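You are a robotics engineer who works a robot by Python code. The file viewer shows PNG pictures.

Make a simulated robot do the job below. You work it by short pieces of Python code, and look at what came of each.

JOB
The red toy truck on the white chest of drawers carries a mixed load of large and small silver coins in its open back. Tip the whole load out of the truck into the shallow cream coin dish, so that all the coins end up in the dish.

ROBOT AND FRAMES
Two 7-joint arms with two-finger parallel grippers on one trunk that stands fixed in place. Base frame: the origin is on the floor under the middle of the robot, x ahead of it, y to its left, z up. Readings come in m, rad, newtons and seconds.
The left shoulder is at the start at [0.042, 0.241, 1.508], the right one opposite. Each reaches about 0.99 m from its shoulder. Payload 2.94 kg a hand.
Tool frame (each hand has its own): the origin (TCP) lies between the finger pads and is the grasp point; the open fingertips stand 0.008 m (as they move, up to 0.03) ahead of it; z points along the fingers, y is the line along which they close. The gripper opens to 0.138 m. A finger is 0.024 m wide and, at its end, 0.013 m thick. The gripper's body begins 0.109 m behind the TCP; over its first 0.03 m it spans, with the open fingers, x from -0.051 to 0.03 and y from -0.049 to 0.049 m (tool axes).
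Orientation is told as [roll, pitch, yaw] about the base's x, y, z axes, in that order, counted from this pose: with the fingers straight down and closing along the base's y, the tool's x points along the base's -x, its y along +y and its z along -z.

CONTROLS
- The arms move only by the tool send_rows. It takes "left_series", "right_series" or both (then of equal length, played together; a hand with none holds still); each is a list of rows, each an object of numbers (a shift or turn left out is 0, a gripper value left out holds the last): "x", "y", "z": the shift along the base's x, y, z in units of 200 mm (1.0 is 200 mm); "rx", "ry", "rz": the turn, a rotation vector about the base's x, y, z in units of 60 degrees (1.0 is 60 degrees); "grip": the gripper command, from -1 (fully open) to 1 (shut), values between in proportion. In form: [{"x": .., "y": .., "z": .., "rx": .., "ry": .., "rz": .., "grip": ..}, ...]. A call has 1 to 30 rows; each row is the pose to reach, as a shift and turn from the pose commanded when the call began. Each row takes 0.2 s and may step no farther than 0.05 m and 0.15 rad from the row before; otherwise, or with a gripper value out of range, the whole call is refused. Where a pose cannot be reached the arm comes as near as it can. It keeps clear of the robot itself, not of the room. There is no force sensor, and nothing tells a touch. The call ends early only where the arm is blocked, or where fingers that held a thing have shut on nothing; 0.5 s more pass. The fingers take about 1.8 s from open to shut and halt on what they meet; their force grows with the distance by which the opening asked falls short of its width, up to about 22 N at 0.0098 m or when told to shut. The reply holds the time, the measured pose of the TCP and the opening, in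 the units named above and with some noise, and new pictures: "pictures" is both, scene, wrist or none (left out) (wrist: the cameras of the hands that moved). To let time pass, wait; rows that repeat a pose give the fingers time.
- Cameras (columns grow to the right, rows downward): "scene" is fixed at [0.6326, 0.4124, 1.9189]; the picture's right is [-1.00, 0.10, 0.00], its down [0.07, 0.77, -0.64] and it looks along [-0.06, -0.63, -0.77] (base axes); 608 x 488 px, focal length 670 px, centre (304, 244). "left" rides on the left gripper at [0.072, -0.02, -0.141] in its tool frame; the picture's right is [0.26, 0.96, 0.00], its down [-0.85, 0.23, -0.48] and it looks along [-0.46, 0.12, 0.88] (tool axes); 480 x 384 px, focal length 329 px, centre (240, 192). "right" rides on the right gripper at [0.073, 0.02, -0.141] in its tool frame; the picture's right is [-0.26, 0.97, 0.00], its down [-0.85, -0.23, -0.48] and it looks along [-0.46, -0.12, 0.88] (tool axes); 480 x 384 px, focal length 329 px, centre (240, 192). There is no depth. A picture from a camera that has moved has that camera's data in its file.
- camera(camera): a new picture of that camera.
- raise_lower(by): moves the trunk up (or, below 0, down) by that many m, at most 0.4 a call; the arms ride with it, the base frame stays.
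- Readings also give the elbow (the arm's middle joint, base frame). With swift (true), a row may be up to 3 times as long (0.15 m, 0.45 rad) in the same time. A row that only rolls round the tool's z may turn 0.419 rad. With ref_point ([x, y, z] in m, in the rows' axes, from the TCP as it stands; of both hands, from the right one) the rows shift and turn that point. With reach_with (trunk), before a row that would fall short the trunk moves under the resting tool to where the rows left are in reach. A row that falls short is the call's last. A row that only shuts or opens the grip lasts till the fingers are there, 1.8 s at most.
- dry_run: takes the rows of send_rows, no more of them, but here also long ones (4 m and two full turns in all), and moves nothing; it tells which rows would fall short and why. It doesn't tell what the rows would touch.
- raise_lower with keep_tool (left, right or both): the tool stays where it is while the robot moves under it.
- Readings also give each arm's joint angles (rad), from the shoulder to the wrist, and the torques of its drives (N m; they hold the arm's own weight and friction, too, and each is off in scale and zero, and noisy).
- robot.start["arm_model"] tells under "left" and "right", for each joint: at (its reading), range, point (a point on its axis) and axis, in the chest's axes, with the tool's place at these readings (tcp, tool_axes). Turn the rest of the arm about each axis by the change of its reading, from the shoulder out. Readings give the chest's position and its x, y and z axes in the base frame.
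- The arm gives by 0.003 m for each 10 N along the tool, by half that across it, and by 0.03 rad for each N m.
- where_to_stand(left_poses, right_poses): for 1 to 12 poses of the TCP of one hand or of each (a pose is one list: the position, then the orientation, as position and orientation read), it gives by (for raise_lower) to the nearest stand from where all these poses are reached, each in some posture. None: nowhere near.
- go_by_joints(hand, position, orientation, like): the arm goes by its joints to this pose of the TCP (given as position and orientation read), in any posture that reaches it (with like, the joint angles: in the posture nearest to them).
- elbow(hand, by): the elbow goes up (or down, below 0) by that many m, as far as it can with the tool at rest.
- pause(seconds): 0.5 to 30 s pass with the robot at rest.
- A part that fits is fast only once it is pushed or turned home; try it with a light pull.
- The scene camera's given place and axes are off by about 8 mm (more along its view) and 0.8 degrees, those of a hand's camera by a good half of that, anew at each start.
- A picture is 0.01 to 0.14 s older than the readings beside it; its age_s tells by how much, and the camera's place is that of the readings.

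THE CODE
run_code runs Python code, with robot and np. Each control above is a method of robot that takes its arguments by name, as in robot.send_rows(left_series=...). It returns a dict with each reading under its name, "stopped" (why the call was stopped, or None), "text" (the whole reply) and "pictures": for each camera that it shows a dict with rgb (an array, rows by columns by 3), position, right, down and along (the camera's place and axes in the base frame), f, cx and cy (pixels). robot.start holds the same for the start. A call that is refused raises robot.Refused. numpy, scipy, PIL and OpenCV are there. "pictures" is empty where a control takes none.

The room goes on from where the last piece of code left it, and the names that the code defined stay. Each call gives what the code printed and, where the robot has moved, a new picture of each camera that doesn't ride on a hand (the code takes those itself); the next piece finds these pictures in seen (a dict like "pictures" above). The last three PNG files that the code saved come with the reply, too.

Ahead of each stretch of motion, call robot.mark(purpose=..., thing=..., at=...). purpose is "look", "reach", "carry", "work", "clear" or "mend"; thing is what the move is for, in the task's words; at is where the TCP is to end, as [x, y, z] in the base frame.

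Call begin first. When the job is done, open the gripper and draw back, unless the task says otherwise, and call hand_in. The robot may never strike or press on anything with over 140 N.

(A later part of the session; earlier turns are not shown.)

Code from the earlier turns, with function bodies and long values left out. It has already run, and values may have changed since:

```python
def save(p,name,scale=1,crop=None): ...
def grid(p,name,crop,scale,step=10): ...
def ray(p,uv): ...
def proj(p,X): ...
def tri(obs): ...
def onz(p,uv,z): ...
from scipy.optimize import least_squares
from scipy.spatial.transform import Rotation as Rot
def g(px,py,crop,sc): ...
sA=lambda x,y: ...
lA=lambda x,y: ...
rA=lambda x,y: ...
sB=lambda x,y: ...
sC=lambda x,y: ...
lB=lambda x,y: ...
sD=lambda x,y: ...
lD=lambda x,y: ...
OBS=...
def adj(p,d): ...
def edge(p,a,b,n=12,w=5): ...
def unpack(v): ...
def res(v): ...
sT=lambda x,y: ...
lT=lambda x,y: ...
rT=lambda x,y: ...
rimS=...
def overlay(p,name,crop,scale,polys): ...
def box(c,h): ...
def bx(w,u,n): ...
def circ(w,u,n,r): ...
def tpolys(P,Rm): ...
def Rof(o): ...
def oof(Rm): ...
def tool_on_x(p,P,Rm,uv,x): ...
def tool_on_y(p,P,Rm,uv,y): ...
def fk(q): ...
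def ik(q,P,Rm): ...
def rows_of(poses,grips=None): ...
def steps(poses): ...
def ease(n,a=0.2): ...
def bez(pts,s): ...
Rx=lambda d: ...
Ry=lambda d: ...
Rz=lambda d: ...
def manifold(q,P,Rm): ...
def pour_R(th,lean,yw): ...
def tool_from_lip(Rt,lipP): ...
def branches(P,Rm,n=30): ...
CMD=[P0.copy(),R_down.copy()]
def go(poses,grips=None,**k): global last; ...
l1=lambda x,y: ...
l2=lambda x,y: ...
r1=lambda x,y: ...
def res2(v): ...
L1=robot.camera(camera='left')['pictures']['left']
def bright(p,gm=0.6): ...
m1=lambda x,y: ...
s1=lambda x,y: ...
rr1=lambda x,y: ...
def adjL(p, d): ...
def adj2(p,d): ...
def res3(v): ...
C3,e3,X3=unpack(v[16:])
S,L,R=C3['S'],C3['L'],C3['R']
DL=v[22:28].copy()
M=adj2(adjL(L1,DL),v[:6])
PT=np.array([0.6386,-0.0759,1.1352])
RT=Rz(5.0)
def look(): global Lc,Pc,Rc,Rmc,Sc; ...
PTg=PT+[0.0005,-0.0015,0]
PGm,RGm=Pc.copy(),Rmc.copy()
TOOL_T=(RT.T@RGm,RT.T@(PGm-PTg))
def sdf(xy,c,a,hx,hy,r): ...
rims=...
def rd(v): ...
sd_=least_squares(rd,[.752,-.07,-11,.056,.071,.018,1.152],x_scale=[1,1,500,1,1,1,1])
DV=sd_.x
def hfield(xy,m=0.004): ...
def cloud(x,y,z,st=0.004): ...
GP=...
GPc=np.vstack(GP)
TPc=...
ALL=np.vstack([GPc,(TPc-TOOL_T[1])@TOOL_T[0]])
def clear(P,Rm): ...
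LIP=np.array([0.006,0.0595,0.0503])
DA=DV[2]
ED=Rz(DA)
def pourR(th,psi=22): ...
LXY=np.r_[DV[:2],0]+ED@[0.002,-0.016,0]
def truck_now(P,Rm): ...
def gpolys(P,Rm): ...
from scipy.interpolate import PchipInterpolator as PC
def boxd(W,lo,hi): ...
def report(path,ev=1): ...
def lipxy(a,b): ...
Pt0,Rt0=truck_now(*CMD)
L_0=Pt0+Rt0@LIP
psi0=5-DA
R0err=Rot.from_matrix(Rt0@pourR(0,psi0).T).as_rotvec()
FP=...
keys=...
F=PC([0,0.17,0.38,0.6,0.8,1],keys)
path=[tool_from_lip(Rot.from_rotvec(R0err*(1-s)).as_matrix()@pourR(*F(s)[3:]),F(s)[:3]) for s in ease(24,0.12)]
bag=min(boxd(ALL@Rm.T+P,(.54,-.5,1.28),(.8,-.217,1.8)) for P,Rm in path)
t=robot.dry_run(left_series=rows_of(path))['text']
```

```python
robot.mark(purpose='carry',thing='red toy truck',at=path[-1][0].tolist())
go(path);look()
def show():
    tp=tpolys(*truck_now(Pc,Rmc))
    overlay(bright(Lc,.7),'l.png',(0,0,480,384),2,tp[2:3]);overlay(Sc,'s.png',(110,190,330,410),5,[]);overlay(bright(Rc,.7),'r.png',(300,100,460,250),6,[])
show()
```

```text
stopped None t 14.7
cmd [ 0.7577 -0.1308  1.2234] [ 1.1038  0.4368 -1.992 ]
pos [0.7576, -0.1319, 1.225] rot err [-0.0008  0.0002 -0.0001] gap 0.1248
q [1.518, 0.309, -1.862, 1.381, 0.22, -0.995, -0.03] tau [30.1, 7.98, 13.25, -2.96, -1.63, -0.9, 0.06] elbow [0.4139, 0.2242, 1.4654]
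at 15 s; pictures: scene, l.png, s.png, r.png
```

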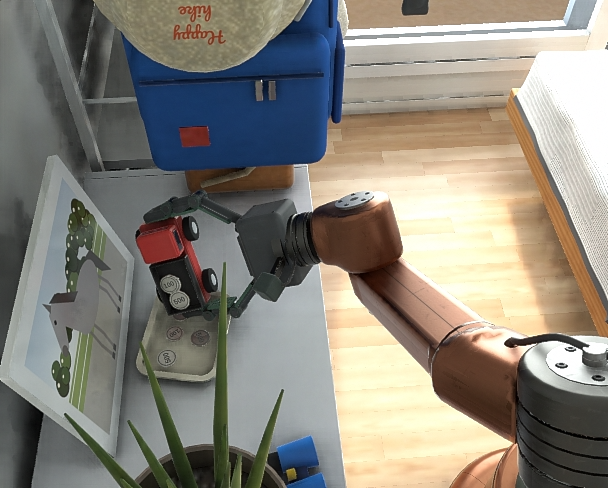

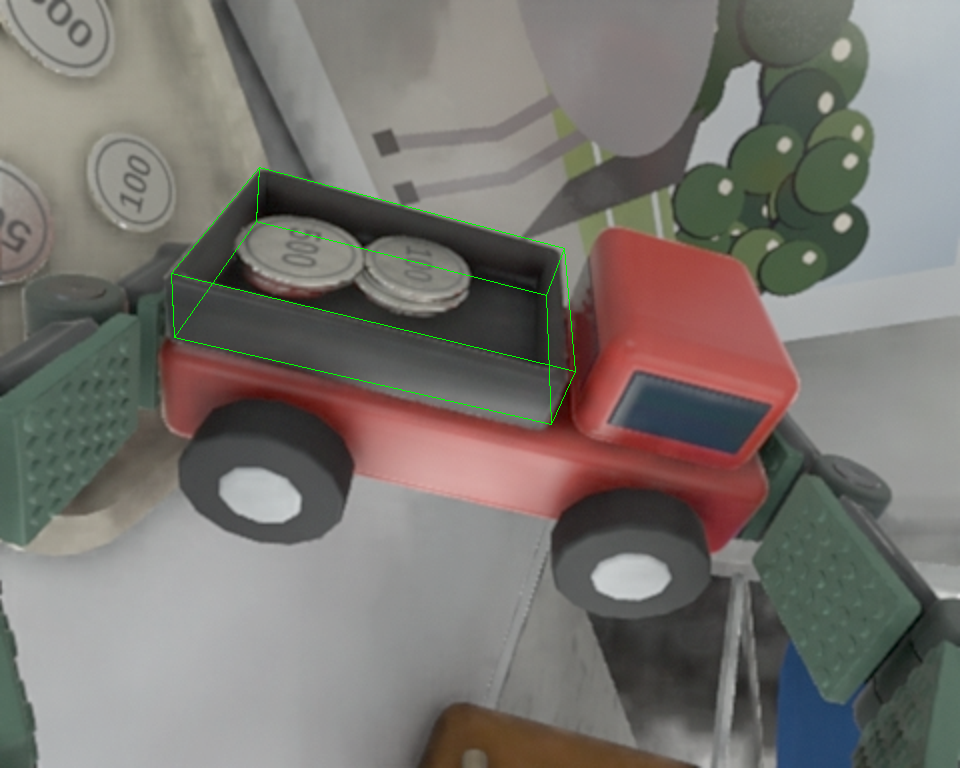

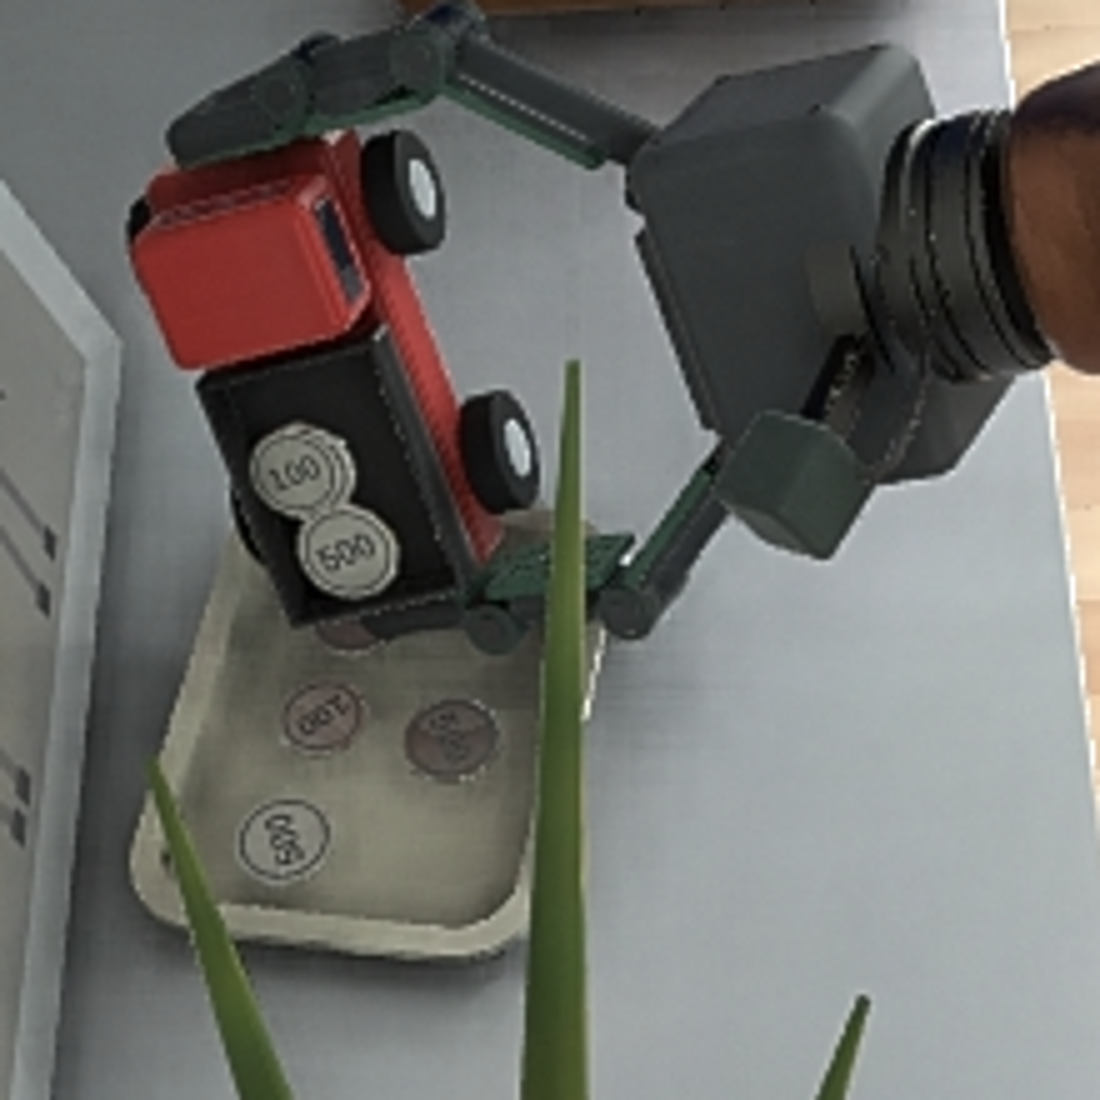

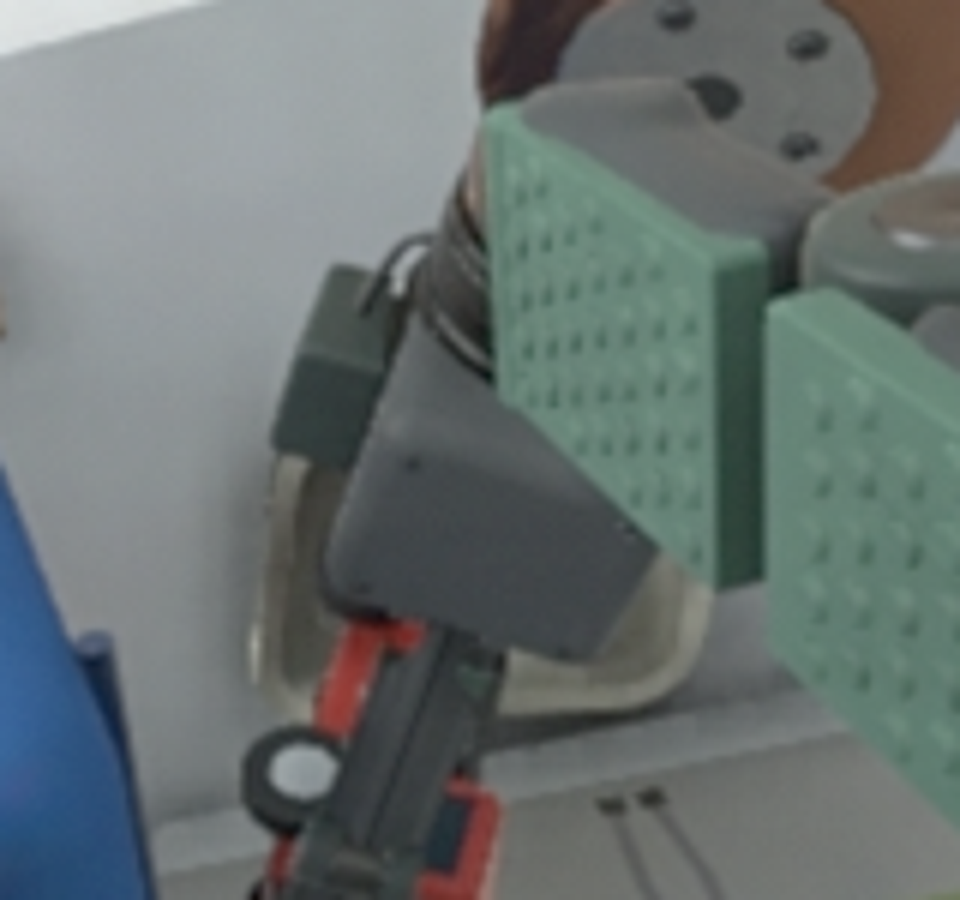

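```python
def avg(cam,n=8):
    ps=[robot.camera(camera=cam)['pictures'][cam] for _ in range(n)];q=dict(ps[-1]);q['rgb']=np.mean([p['rgb'] for p in ps],0).astype(np.uint8);return q
La=avg('left');L60=Lc
save(bright(La,.7),'l.png',8,(105,90,250,175))
print(tri([(Lc,(131/2-.5,183/2-.5)),(S,OBS['dd']['S']),(R,OBS['dd']['R'])]),X3['dd'],proj(Lc,X3['dd']))
FP=PC([60,80,90,100,110,120,130],np.array([np.r_[lipxy(.002,b)+[0,0,z],ps] for b,z,ps in[(-.006,1.185,21),(-.014,1.172,24),(-.0155,1.1685,24),(-.017,1.166,24),(-.019,1.164,24),(-.021,1.164,25),(-.022,1.166,27)]]))
def pp(t): return tool_from_lip(pourR(t,FP(t)[3]),FP(t)[:3])
ths=[61.5,65,69.5,74,78,81,83.5]+list(np.arange(86,116,2.))+[115]
path=[pp(t) for t in ths];report(path,2);print(len(path),robot.dry_run(left_series=rows_of(path))['text'])
```

```text
(array([ 0.7705, -0.0768,  1.1396]), [array([ 0.3, -0.8]), array([ 0.1, -0.1]), array([-0.1, -0.1])]) [ 0.7703 -0.0763  1.1408] [66.0389 89.0558]
0 th 61 lip [ 0.754 -0.079  1.184] clr 0.0083 bag 0.035 lion 0.072 pic 0.049 bino 0.138 pot 0.143
2 th 69 lip [ 0.753 -0.082  1.178] clr 0.0065 bag 0.044 lion 0.076 pic 0.045 bino 0.125 pot 0.135
4 th 78 lip [ 0.753 -0.085  1.173] clr 0.0067 bag 0.057 lion 0.081 pic 0.042 bino 0.109 pot 0.125
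6 th 83 lip [ 0.753 -0.086  1.171] clr 0.0059 bag 0.066 lion 0.086 pic 0.041 bino 0.097 pot 0.117
8 th 88 lip [ 0.752 -0.087  1.169] clr 0.0049 bag 0.072 lion 0.091 pic 0.040 bino 0.088 pot 0.110
10 th 92 lip [ 0.752 -0.087  1.168] clr 0.0044 bag 0.076 lion 0.095 pic 0.039 bino 0.079 pot 0.102
12 th 96 lip [ 0.752 -0.088  1.167] clr 0.0044 bag 0.081 lion 0.099 pic 0.038 bino 0.071 pot 0.095
14 th 100 lip [ 0.752 -0.089  1.166] clr 0.0056 bag 0.085 lion 0.104 pic 0.037 bino 0.062 pot 0.088
16 th 104 lip [ 0.752 -0.089  1.165] clr 0.0076 bag 0.090 lion 0.106 pic 0.036 bino 0.053 pot 0.082
18 th 108 lip [ 0.752 -0.09   1.164] clr 0.0087 bag 0.095 lion 0.106 pic 0.034 bino 0.045 pot 0.077
20 th 112 lip [ 0.752 -0.091  1.164] clr 0.0109 bag 0.099 lion 0.106 pic 0.033 bino 0.038 pot 0.072
22 th 115 lip [ 0.751 -0.092  1.164] clr 0.0124 bag 0.103 lion 0.105 pic 0.031 bino 0.034 pot 0.069
(np.float64(0.002432167879608386), 0.0799945185867236)
23 every row is in reach
at 15 s; pictures: scene, l.png
```

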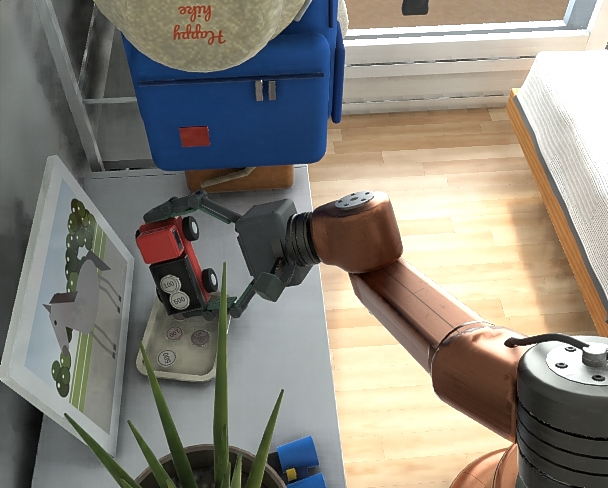

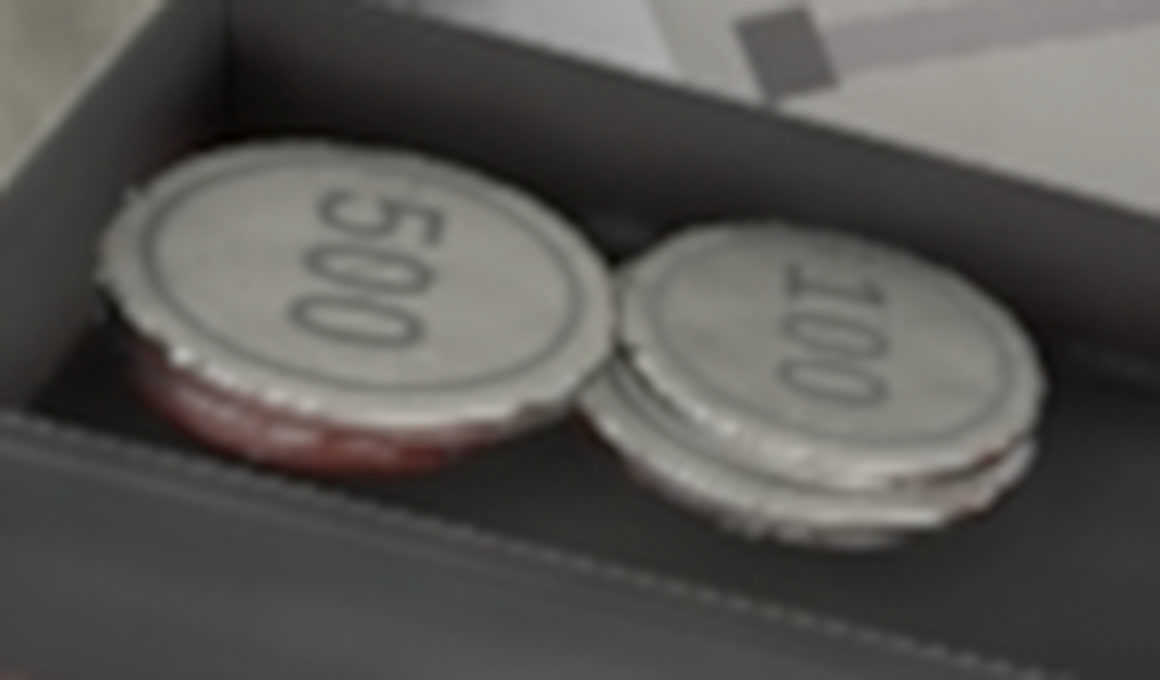

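```python
robot.mark(purpose='work',thing='tip the coins from the red toy truck into the coin dish',at=path[-1][0].tolist())
go(path);look();show()
```

```text
stopped None t 19.9
cmd [ 0.7689 -0.0934  1.2271] [ 1.2486 -0.5147 -1.9955]
pos [0.7682, -0.093, 1.2275] rot err [-0.0041  0.0014  0.0037] gap 0.1248
q [1.072, 0.492, -1.354, 1.358, -0.283, -0.489, 0.597] tau [29.52, 4.28, 14.36, 3.12, -0.94, -0.16, 0.1] elbow [0.3747, 0.3356, 1.3382]
at 20 s; pictures: scene, l.png, s.png, r.png
```

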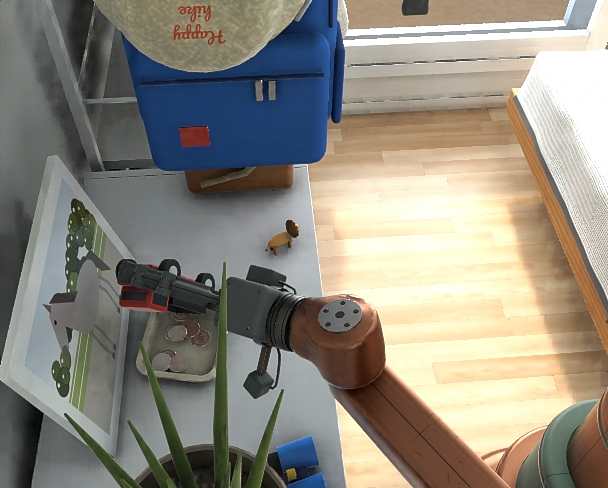

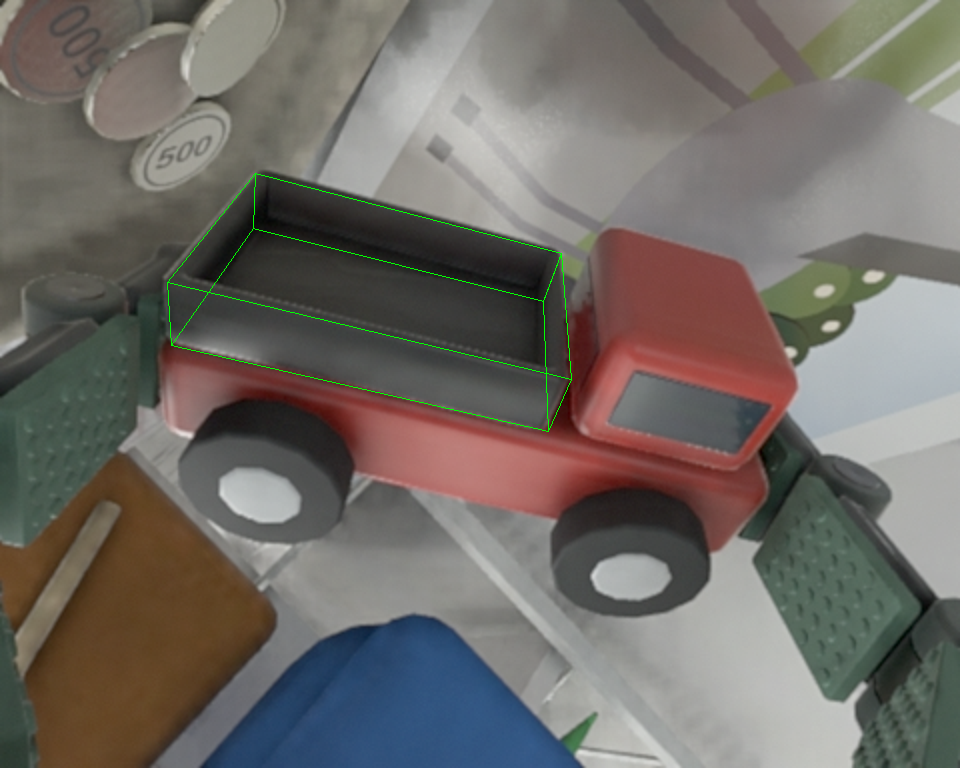

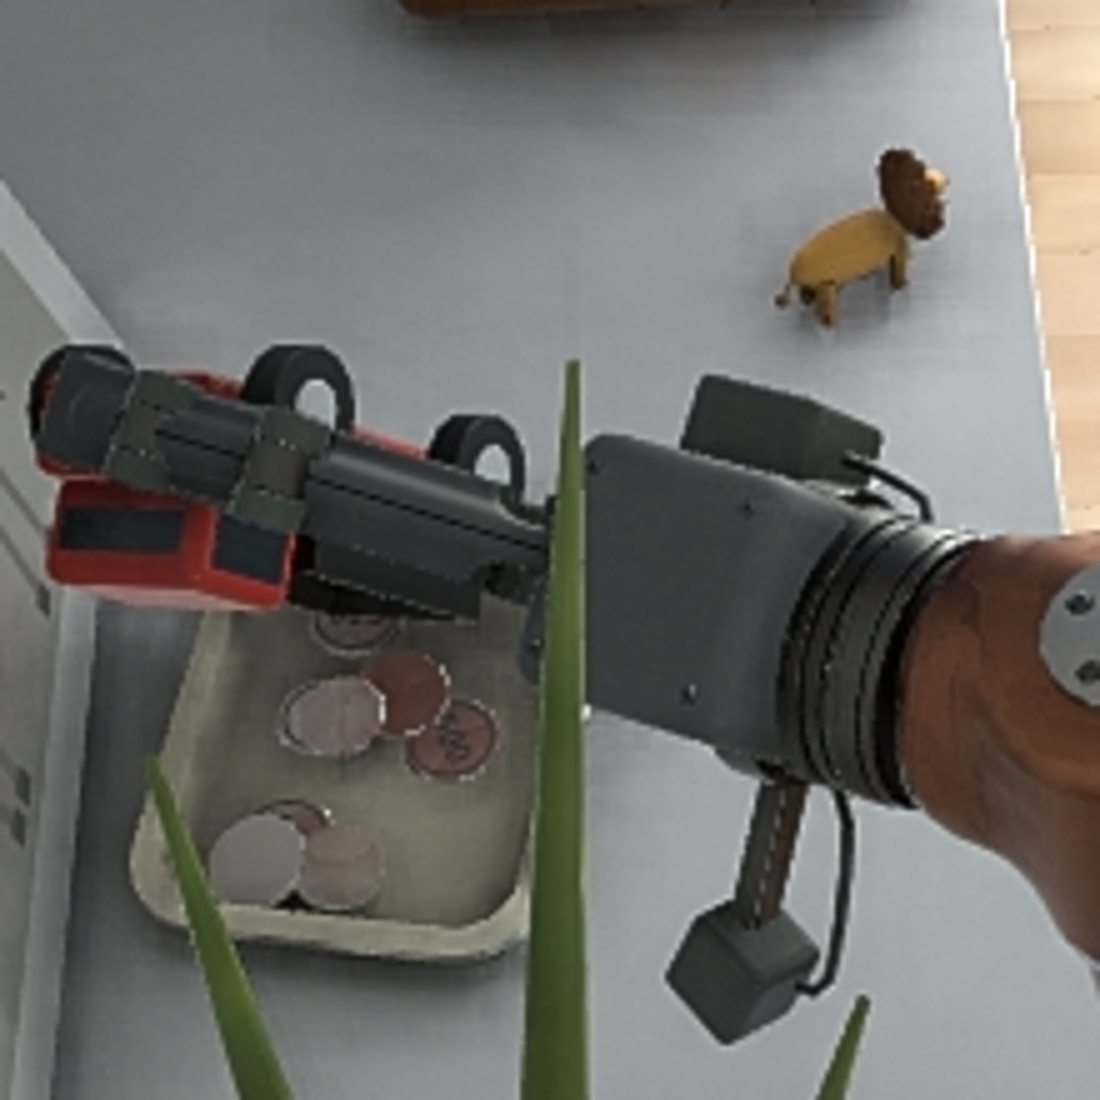

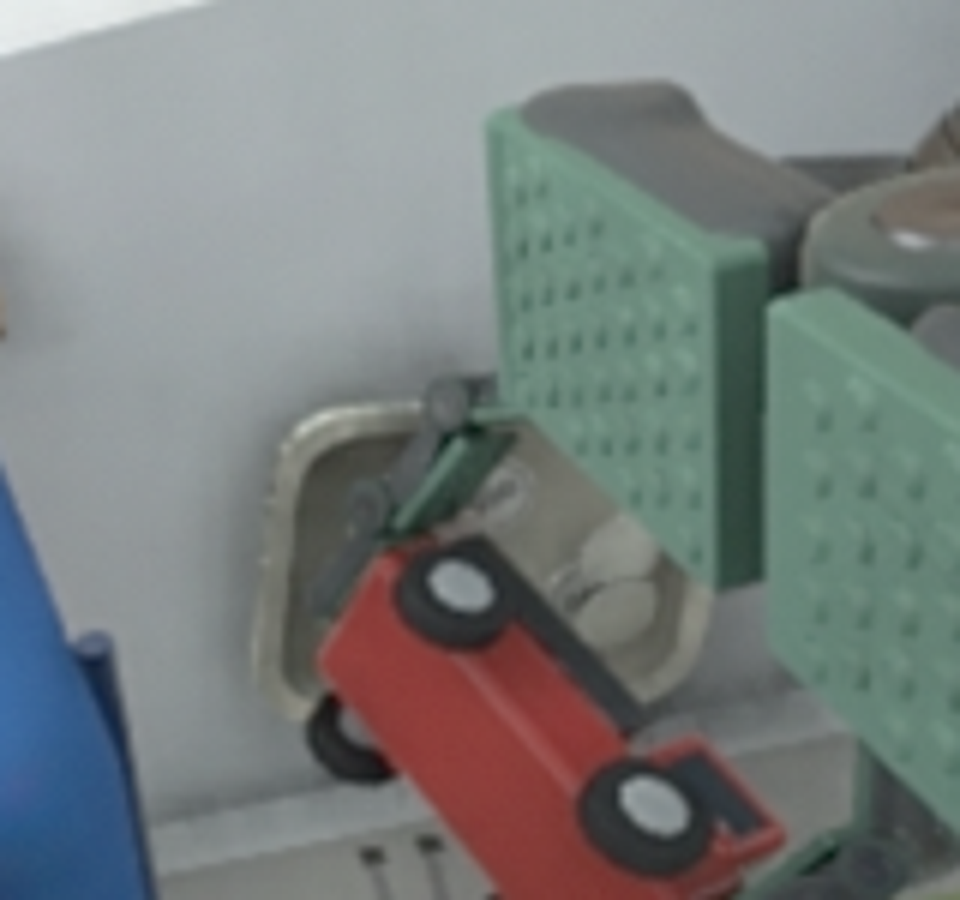

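```python
Lb=avg('left');Sb=avg('scene');Rb=avg('right')
save(bright(Lb,.7),'l.png',8,(0,0,160,120));save(Sb,'s.png',9,(120,290,240,410));save(bright(Sb,.8),'s2.png',3,(0,150,400,488))
```

```text
at 20 s; pictures: l.png, s.png, s2.png
```

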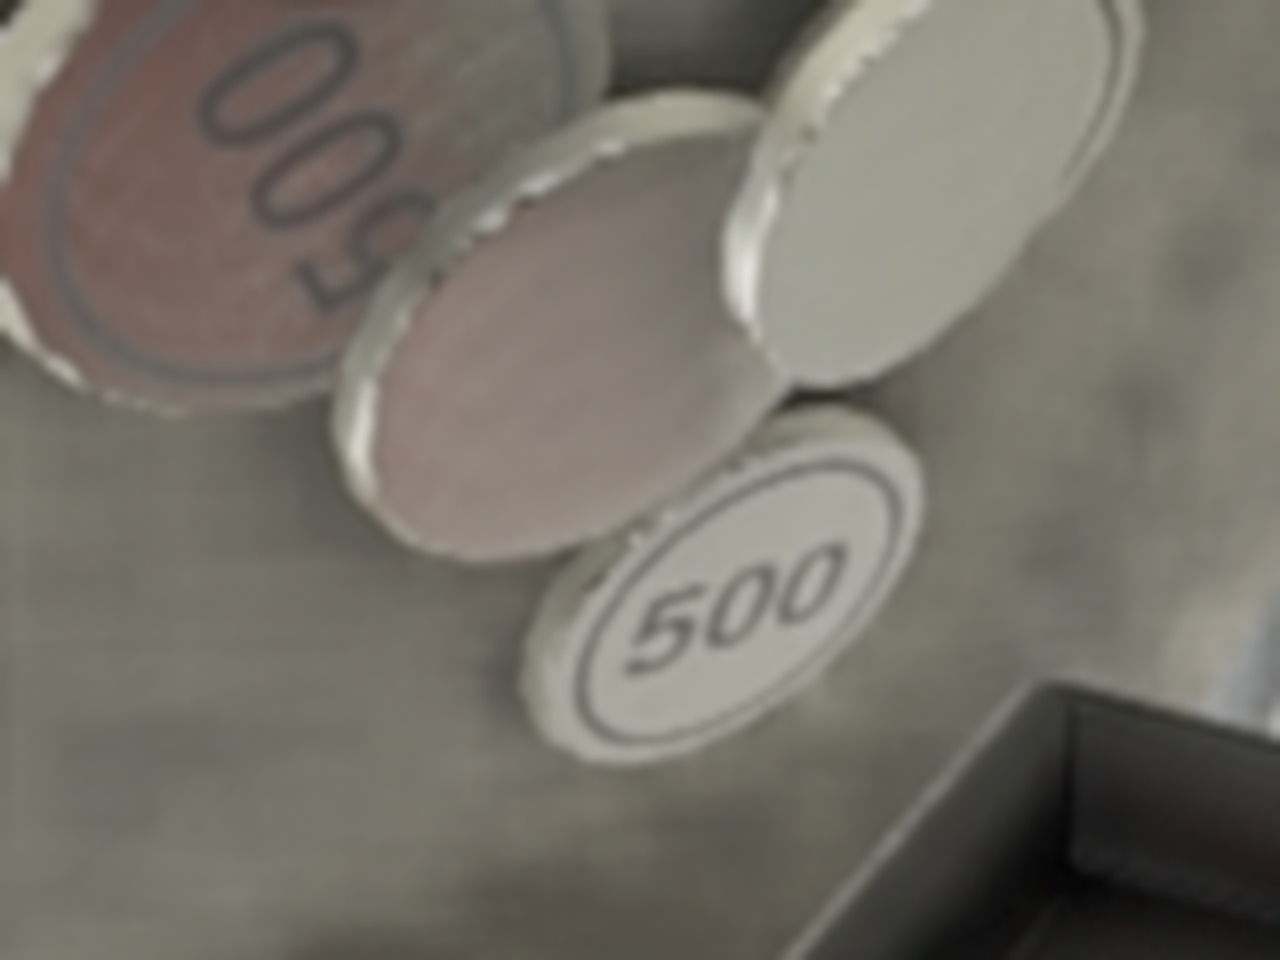

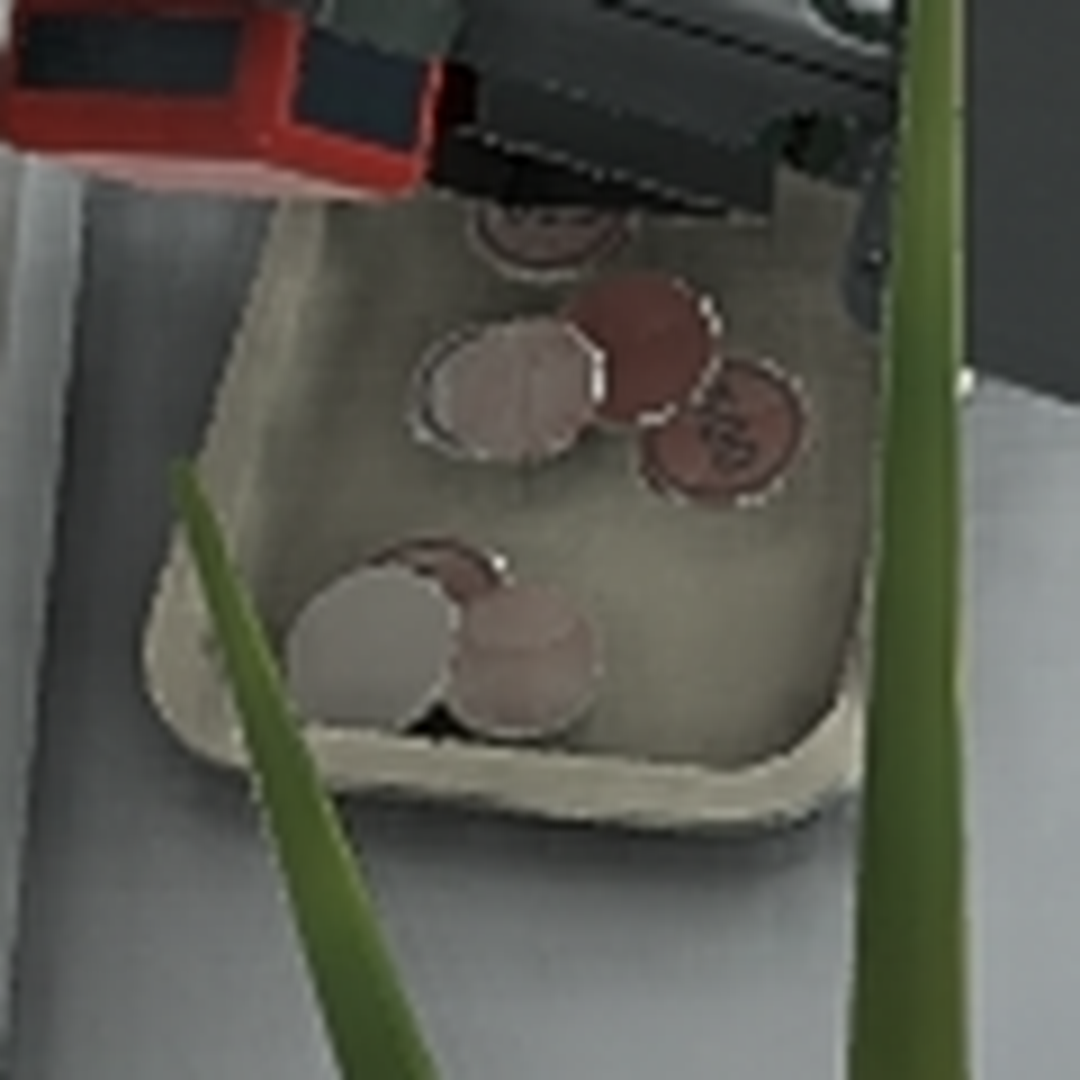

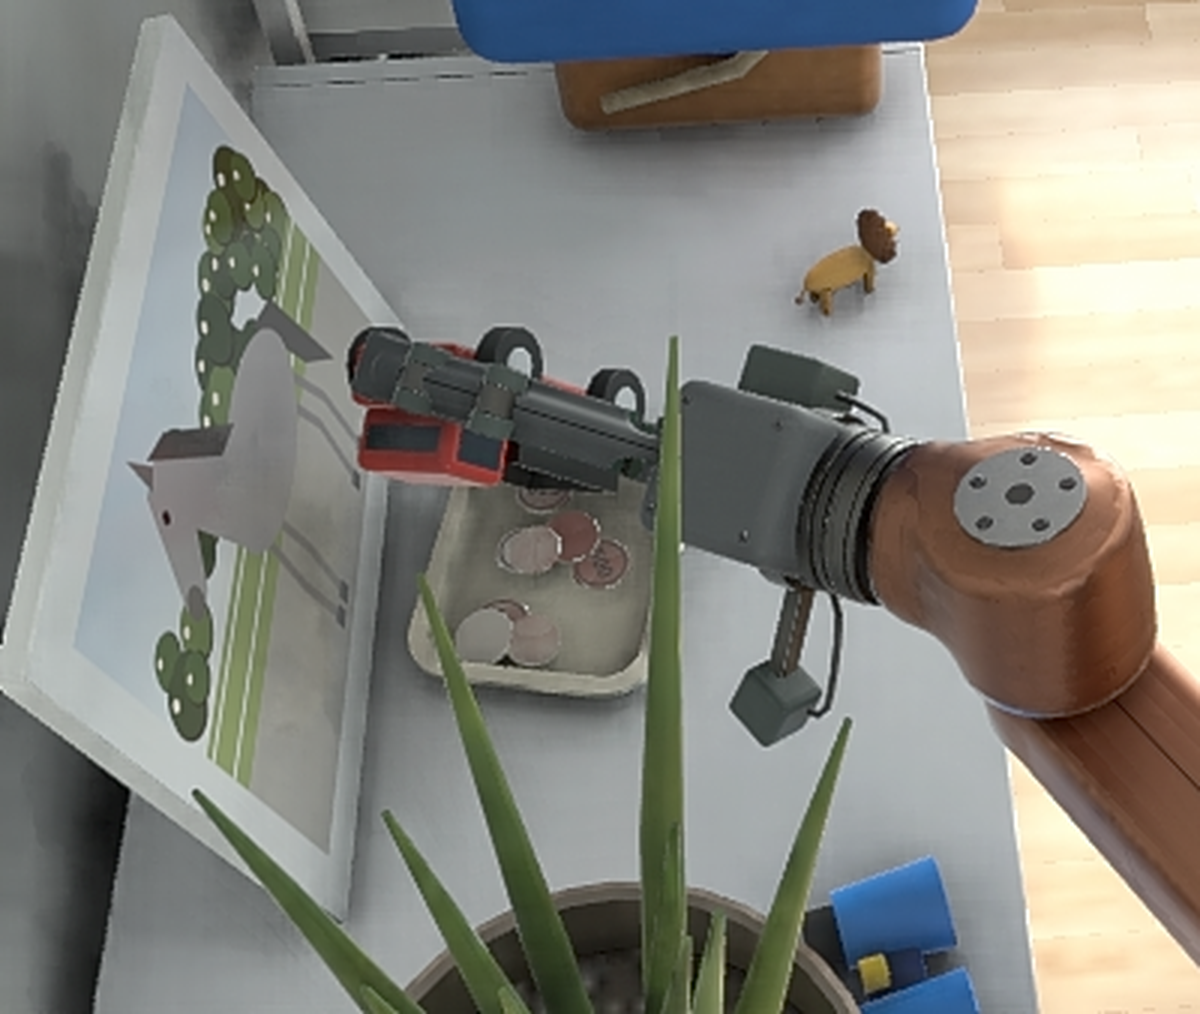

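```python
LB=adjL(Lb,DL);b8=lambda x,y:g(x,y,(0,0),8)
def fitcirc(cam,U,z,T=None):
    P=np.array([onz(cam,uv,z)[:2] for uv in U]);s=least_squares(lambda v:np.linalg.norm(P-v[:2],axis=1)-v[2],np.r_[P.mean(0),.012]);return s.x,np.abs(s.fun).max()
ring=[b8(*p) for p in [(580,680),(640,745),(760,700),(860,600),(900,510),(840,460),(720,500),(620,590)]]
c,er=fitcirc(LB,ring,1.1405);print('ring',c,er)
print('outer r',[np.linalg.norm(onz(LB,b8(*p),1.1405)[:2]-c[:2]).round(4) for p in[(625,765),(780,708),(885,600),(925,500)]])
def hc(c,r,z): t=np.linspace(0,2*np.pi,49);return np.c_[c[0]+r*np.cos(t),c[1]+r*np.sin(t),z+0*t]
overlay(bright(LB,.7),'l.png',(50,35,130,105),14,[(hc(c,.01325,1.1405-d),col) for d,col in((0,'lime'),(.002,'yellow'),(.003,'red'))])
# 60-degree picture in truck frame
LA=adjL(La,DL);Pt,Rt=truck_now(np.array([0.7576,-0.1319,1.225]),Rof([1.1038,0.4368,-1.992]))
LT=dict(LA);LT['position']=Rt.T@(LA['position']-Pt)
for k in('right','down','along'): LT[k]=Rt.T@LA[k]
a8=lambda x,y:g(x,y,(105,90),8)
r500=[a8(*p) for p in[(143,245),(200,175),(310,157),(470,195),(580,295),(520,370),(400,390),(230,340)]]
for n in(.043,.045,.047): print(n,fitcirc(LT,r500,n))
for w in(.0205,.0215):
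    for p in[(230,100),(620,215),(1100,355)]:
        o,d=ray(LT,a8(*p));print('floor line',w,o+d*(w-o[0])/d[0])
c5=fitcirc(LT,r500,.045)[0]
overlay(bright(LT,.6),'l2.png',(105,90,250,175),9,[(hc(c5,.01325,.045-d),col) for d,col in((0,'lime'),(.003,'red'))])
save(bright(La,.6),'l3.png',16,(170,110,245,165))
```

```text
ring [ 0.7634 -0.1093  0.0112] 0.00045022030930081704
outer r [np.float64(0.0131), np.float64(0.0138), np.float64(0.0133), np.float64(0.0132)]
0.043 (array([0.0069, 0.045 , 0.0113]), np.float64(0.000515926604205269))
0.045 (array([0.0037, 0.0443, 0.011 ]), np.float64(0.0005024700442204308))
0.047 (array([0.0004, 0.0436, 0.0107]), np.float64(0.0004890134842536944))
floor line 0.0205 [0.0205 0.0564 0.0432]
floor line 0.0205 [0.0205 0.0337 0.0423]
floor line 0.0205 [0.0205 0.0045 0.0413]
floor line 0.0215 [0.0215 0.0567 0.0427]
floor line 0.0215 [0.0215 0.0339 0.0418]
floor line 0.0215 [0.0215 0.0045 0.0407]
at 20 s; pictures: l.png, l2.png, l3.png
```

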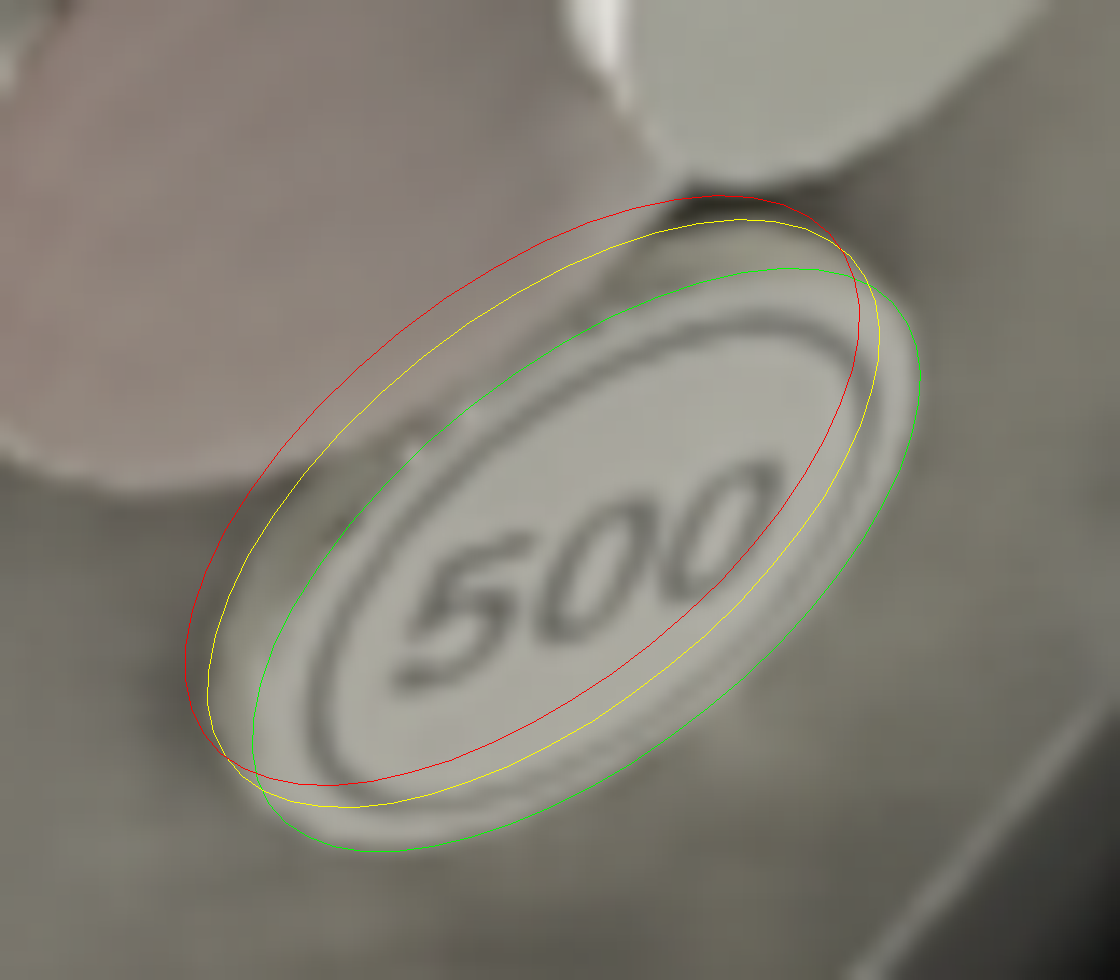

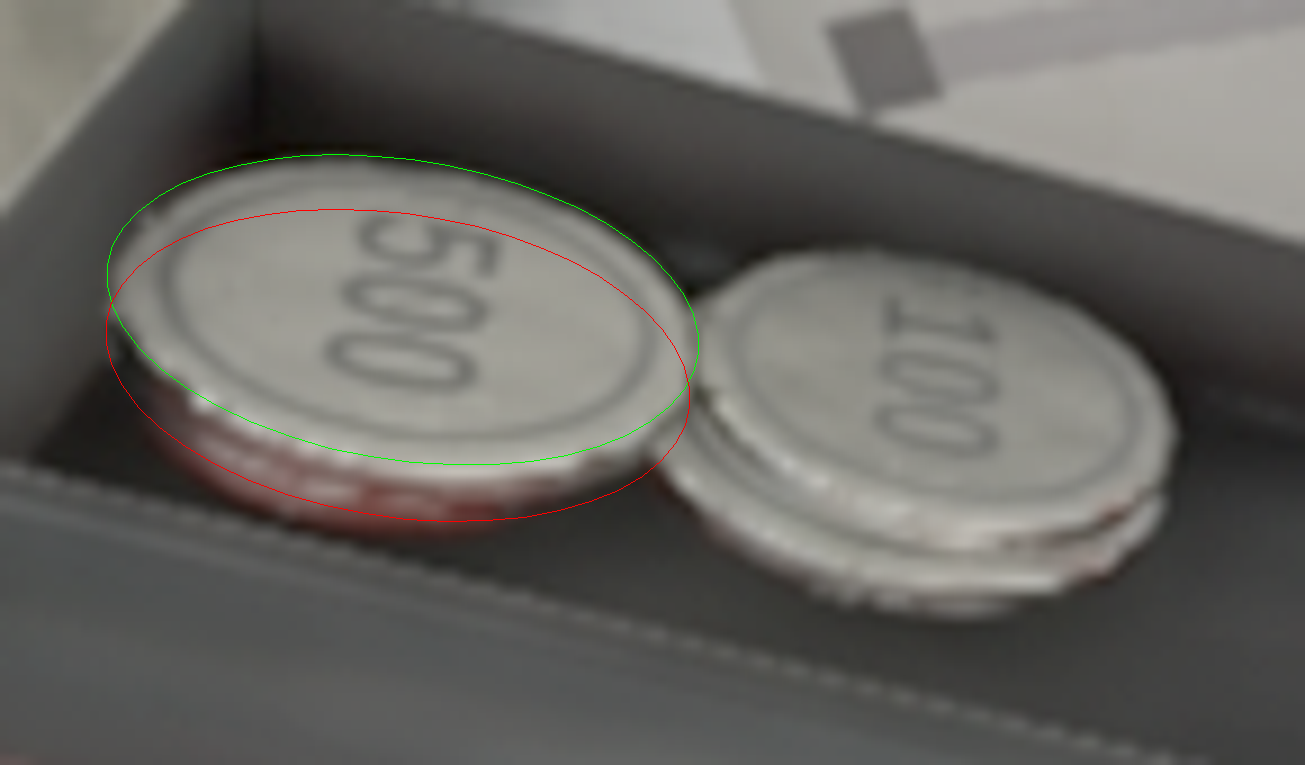

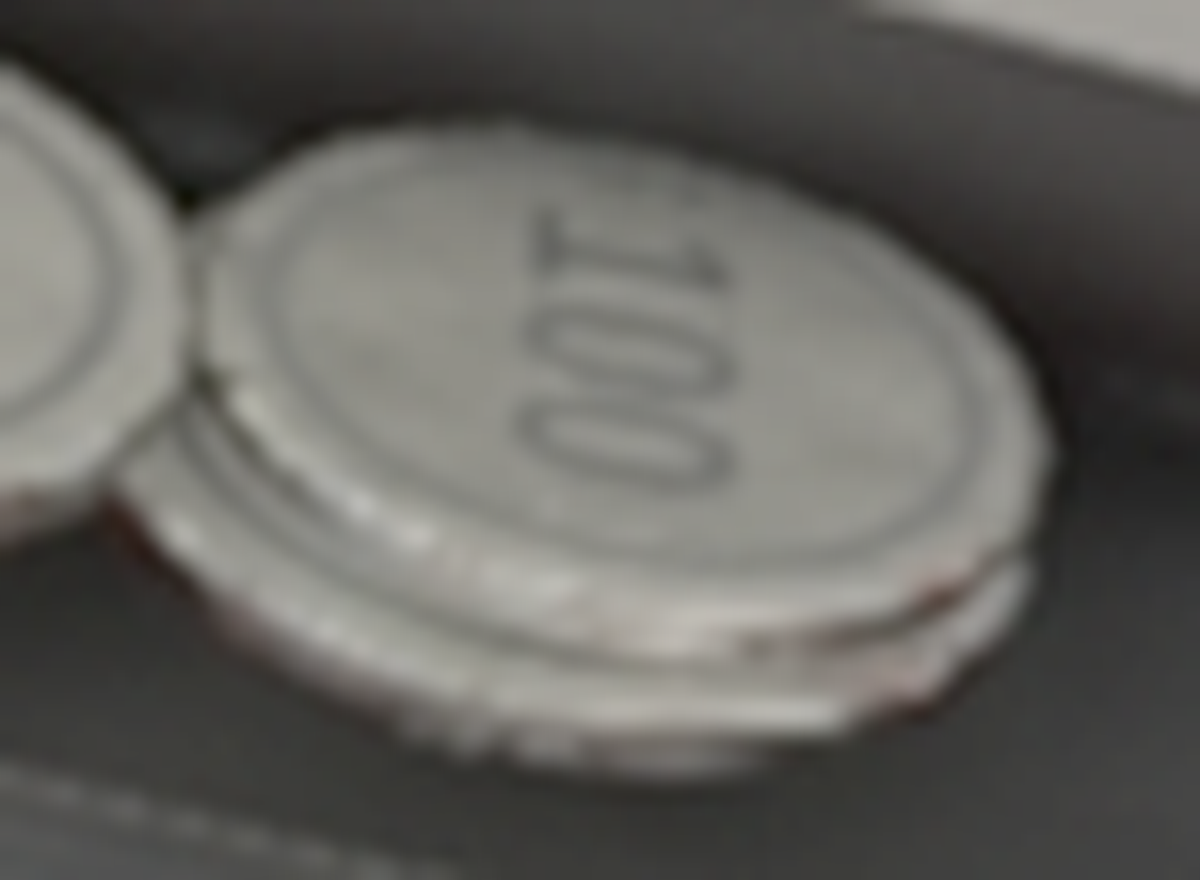

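```python
q=dict(Lb);q['rgb']=np.clip(Lb['rgb']*3.0,0,255).astype(np.uint8);grid(q,'l.png',(75,75,295,200),6)
q=dict(La);q['rgb']=(255*np.clip(La['rgb']/160,0,1)**.6).astype(np.uint8);grid(q,'l2.png',(75,75,295,200),6)
q=dict(L1);q['rgb']=(255*np.clip(L1['rgb']/160,0,1)**.6).astype(np.uint8);grid(q,'l3.png',(135,70,270,150),10)
print('small ring',fitcirc(LT,[g(*p,(170,110),16) for p in[(270,300),(340,195),(480,160),(880,290),(975,420),(900,535),(720,570),(420,480)]],.045))
```

```text
small ring (array([0.0085, 0.02  , 0.0098]), np.float64(0.0002553648102170056))
at 20 s; pictures: l.png, l2.png, l3.png
```

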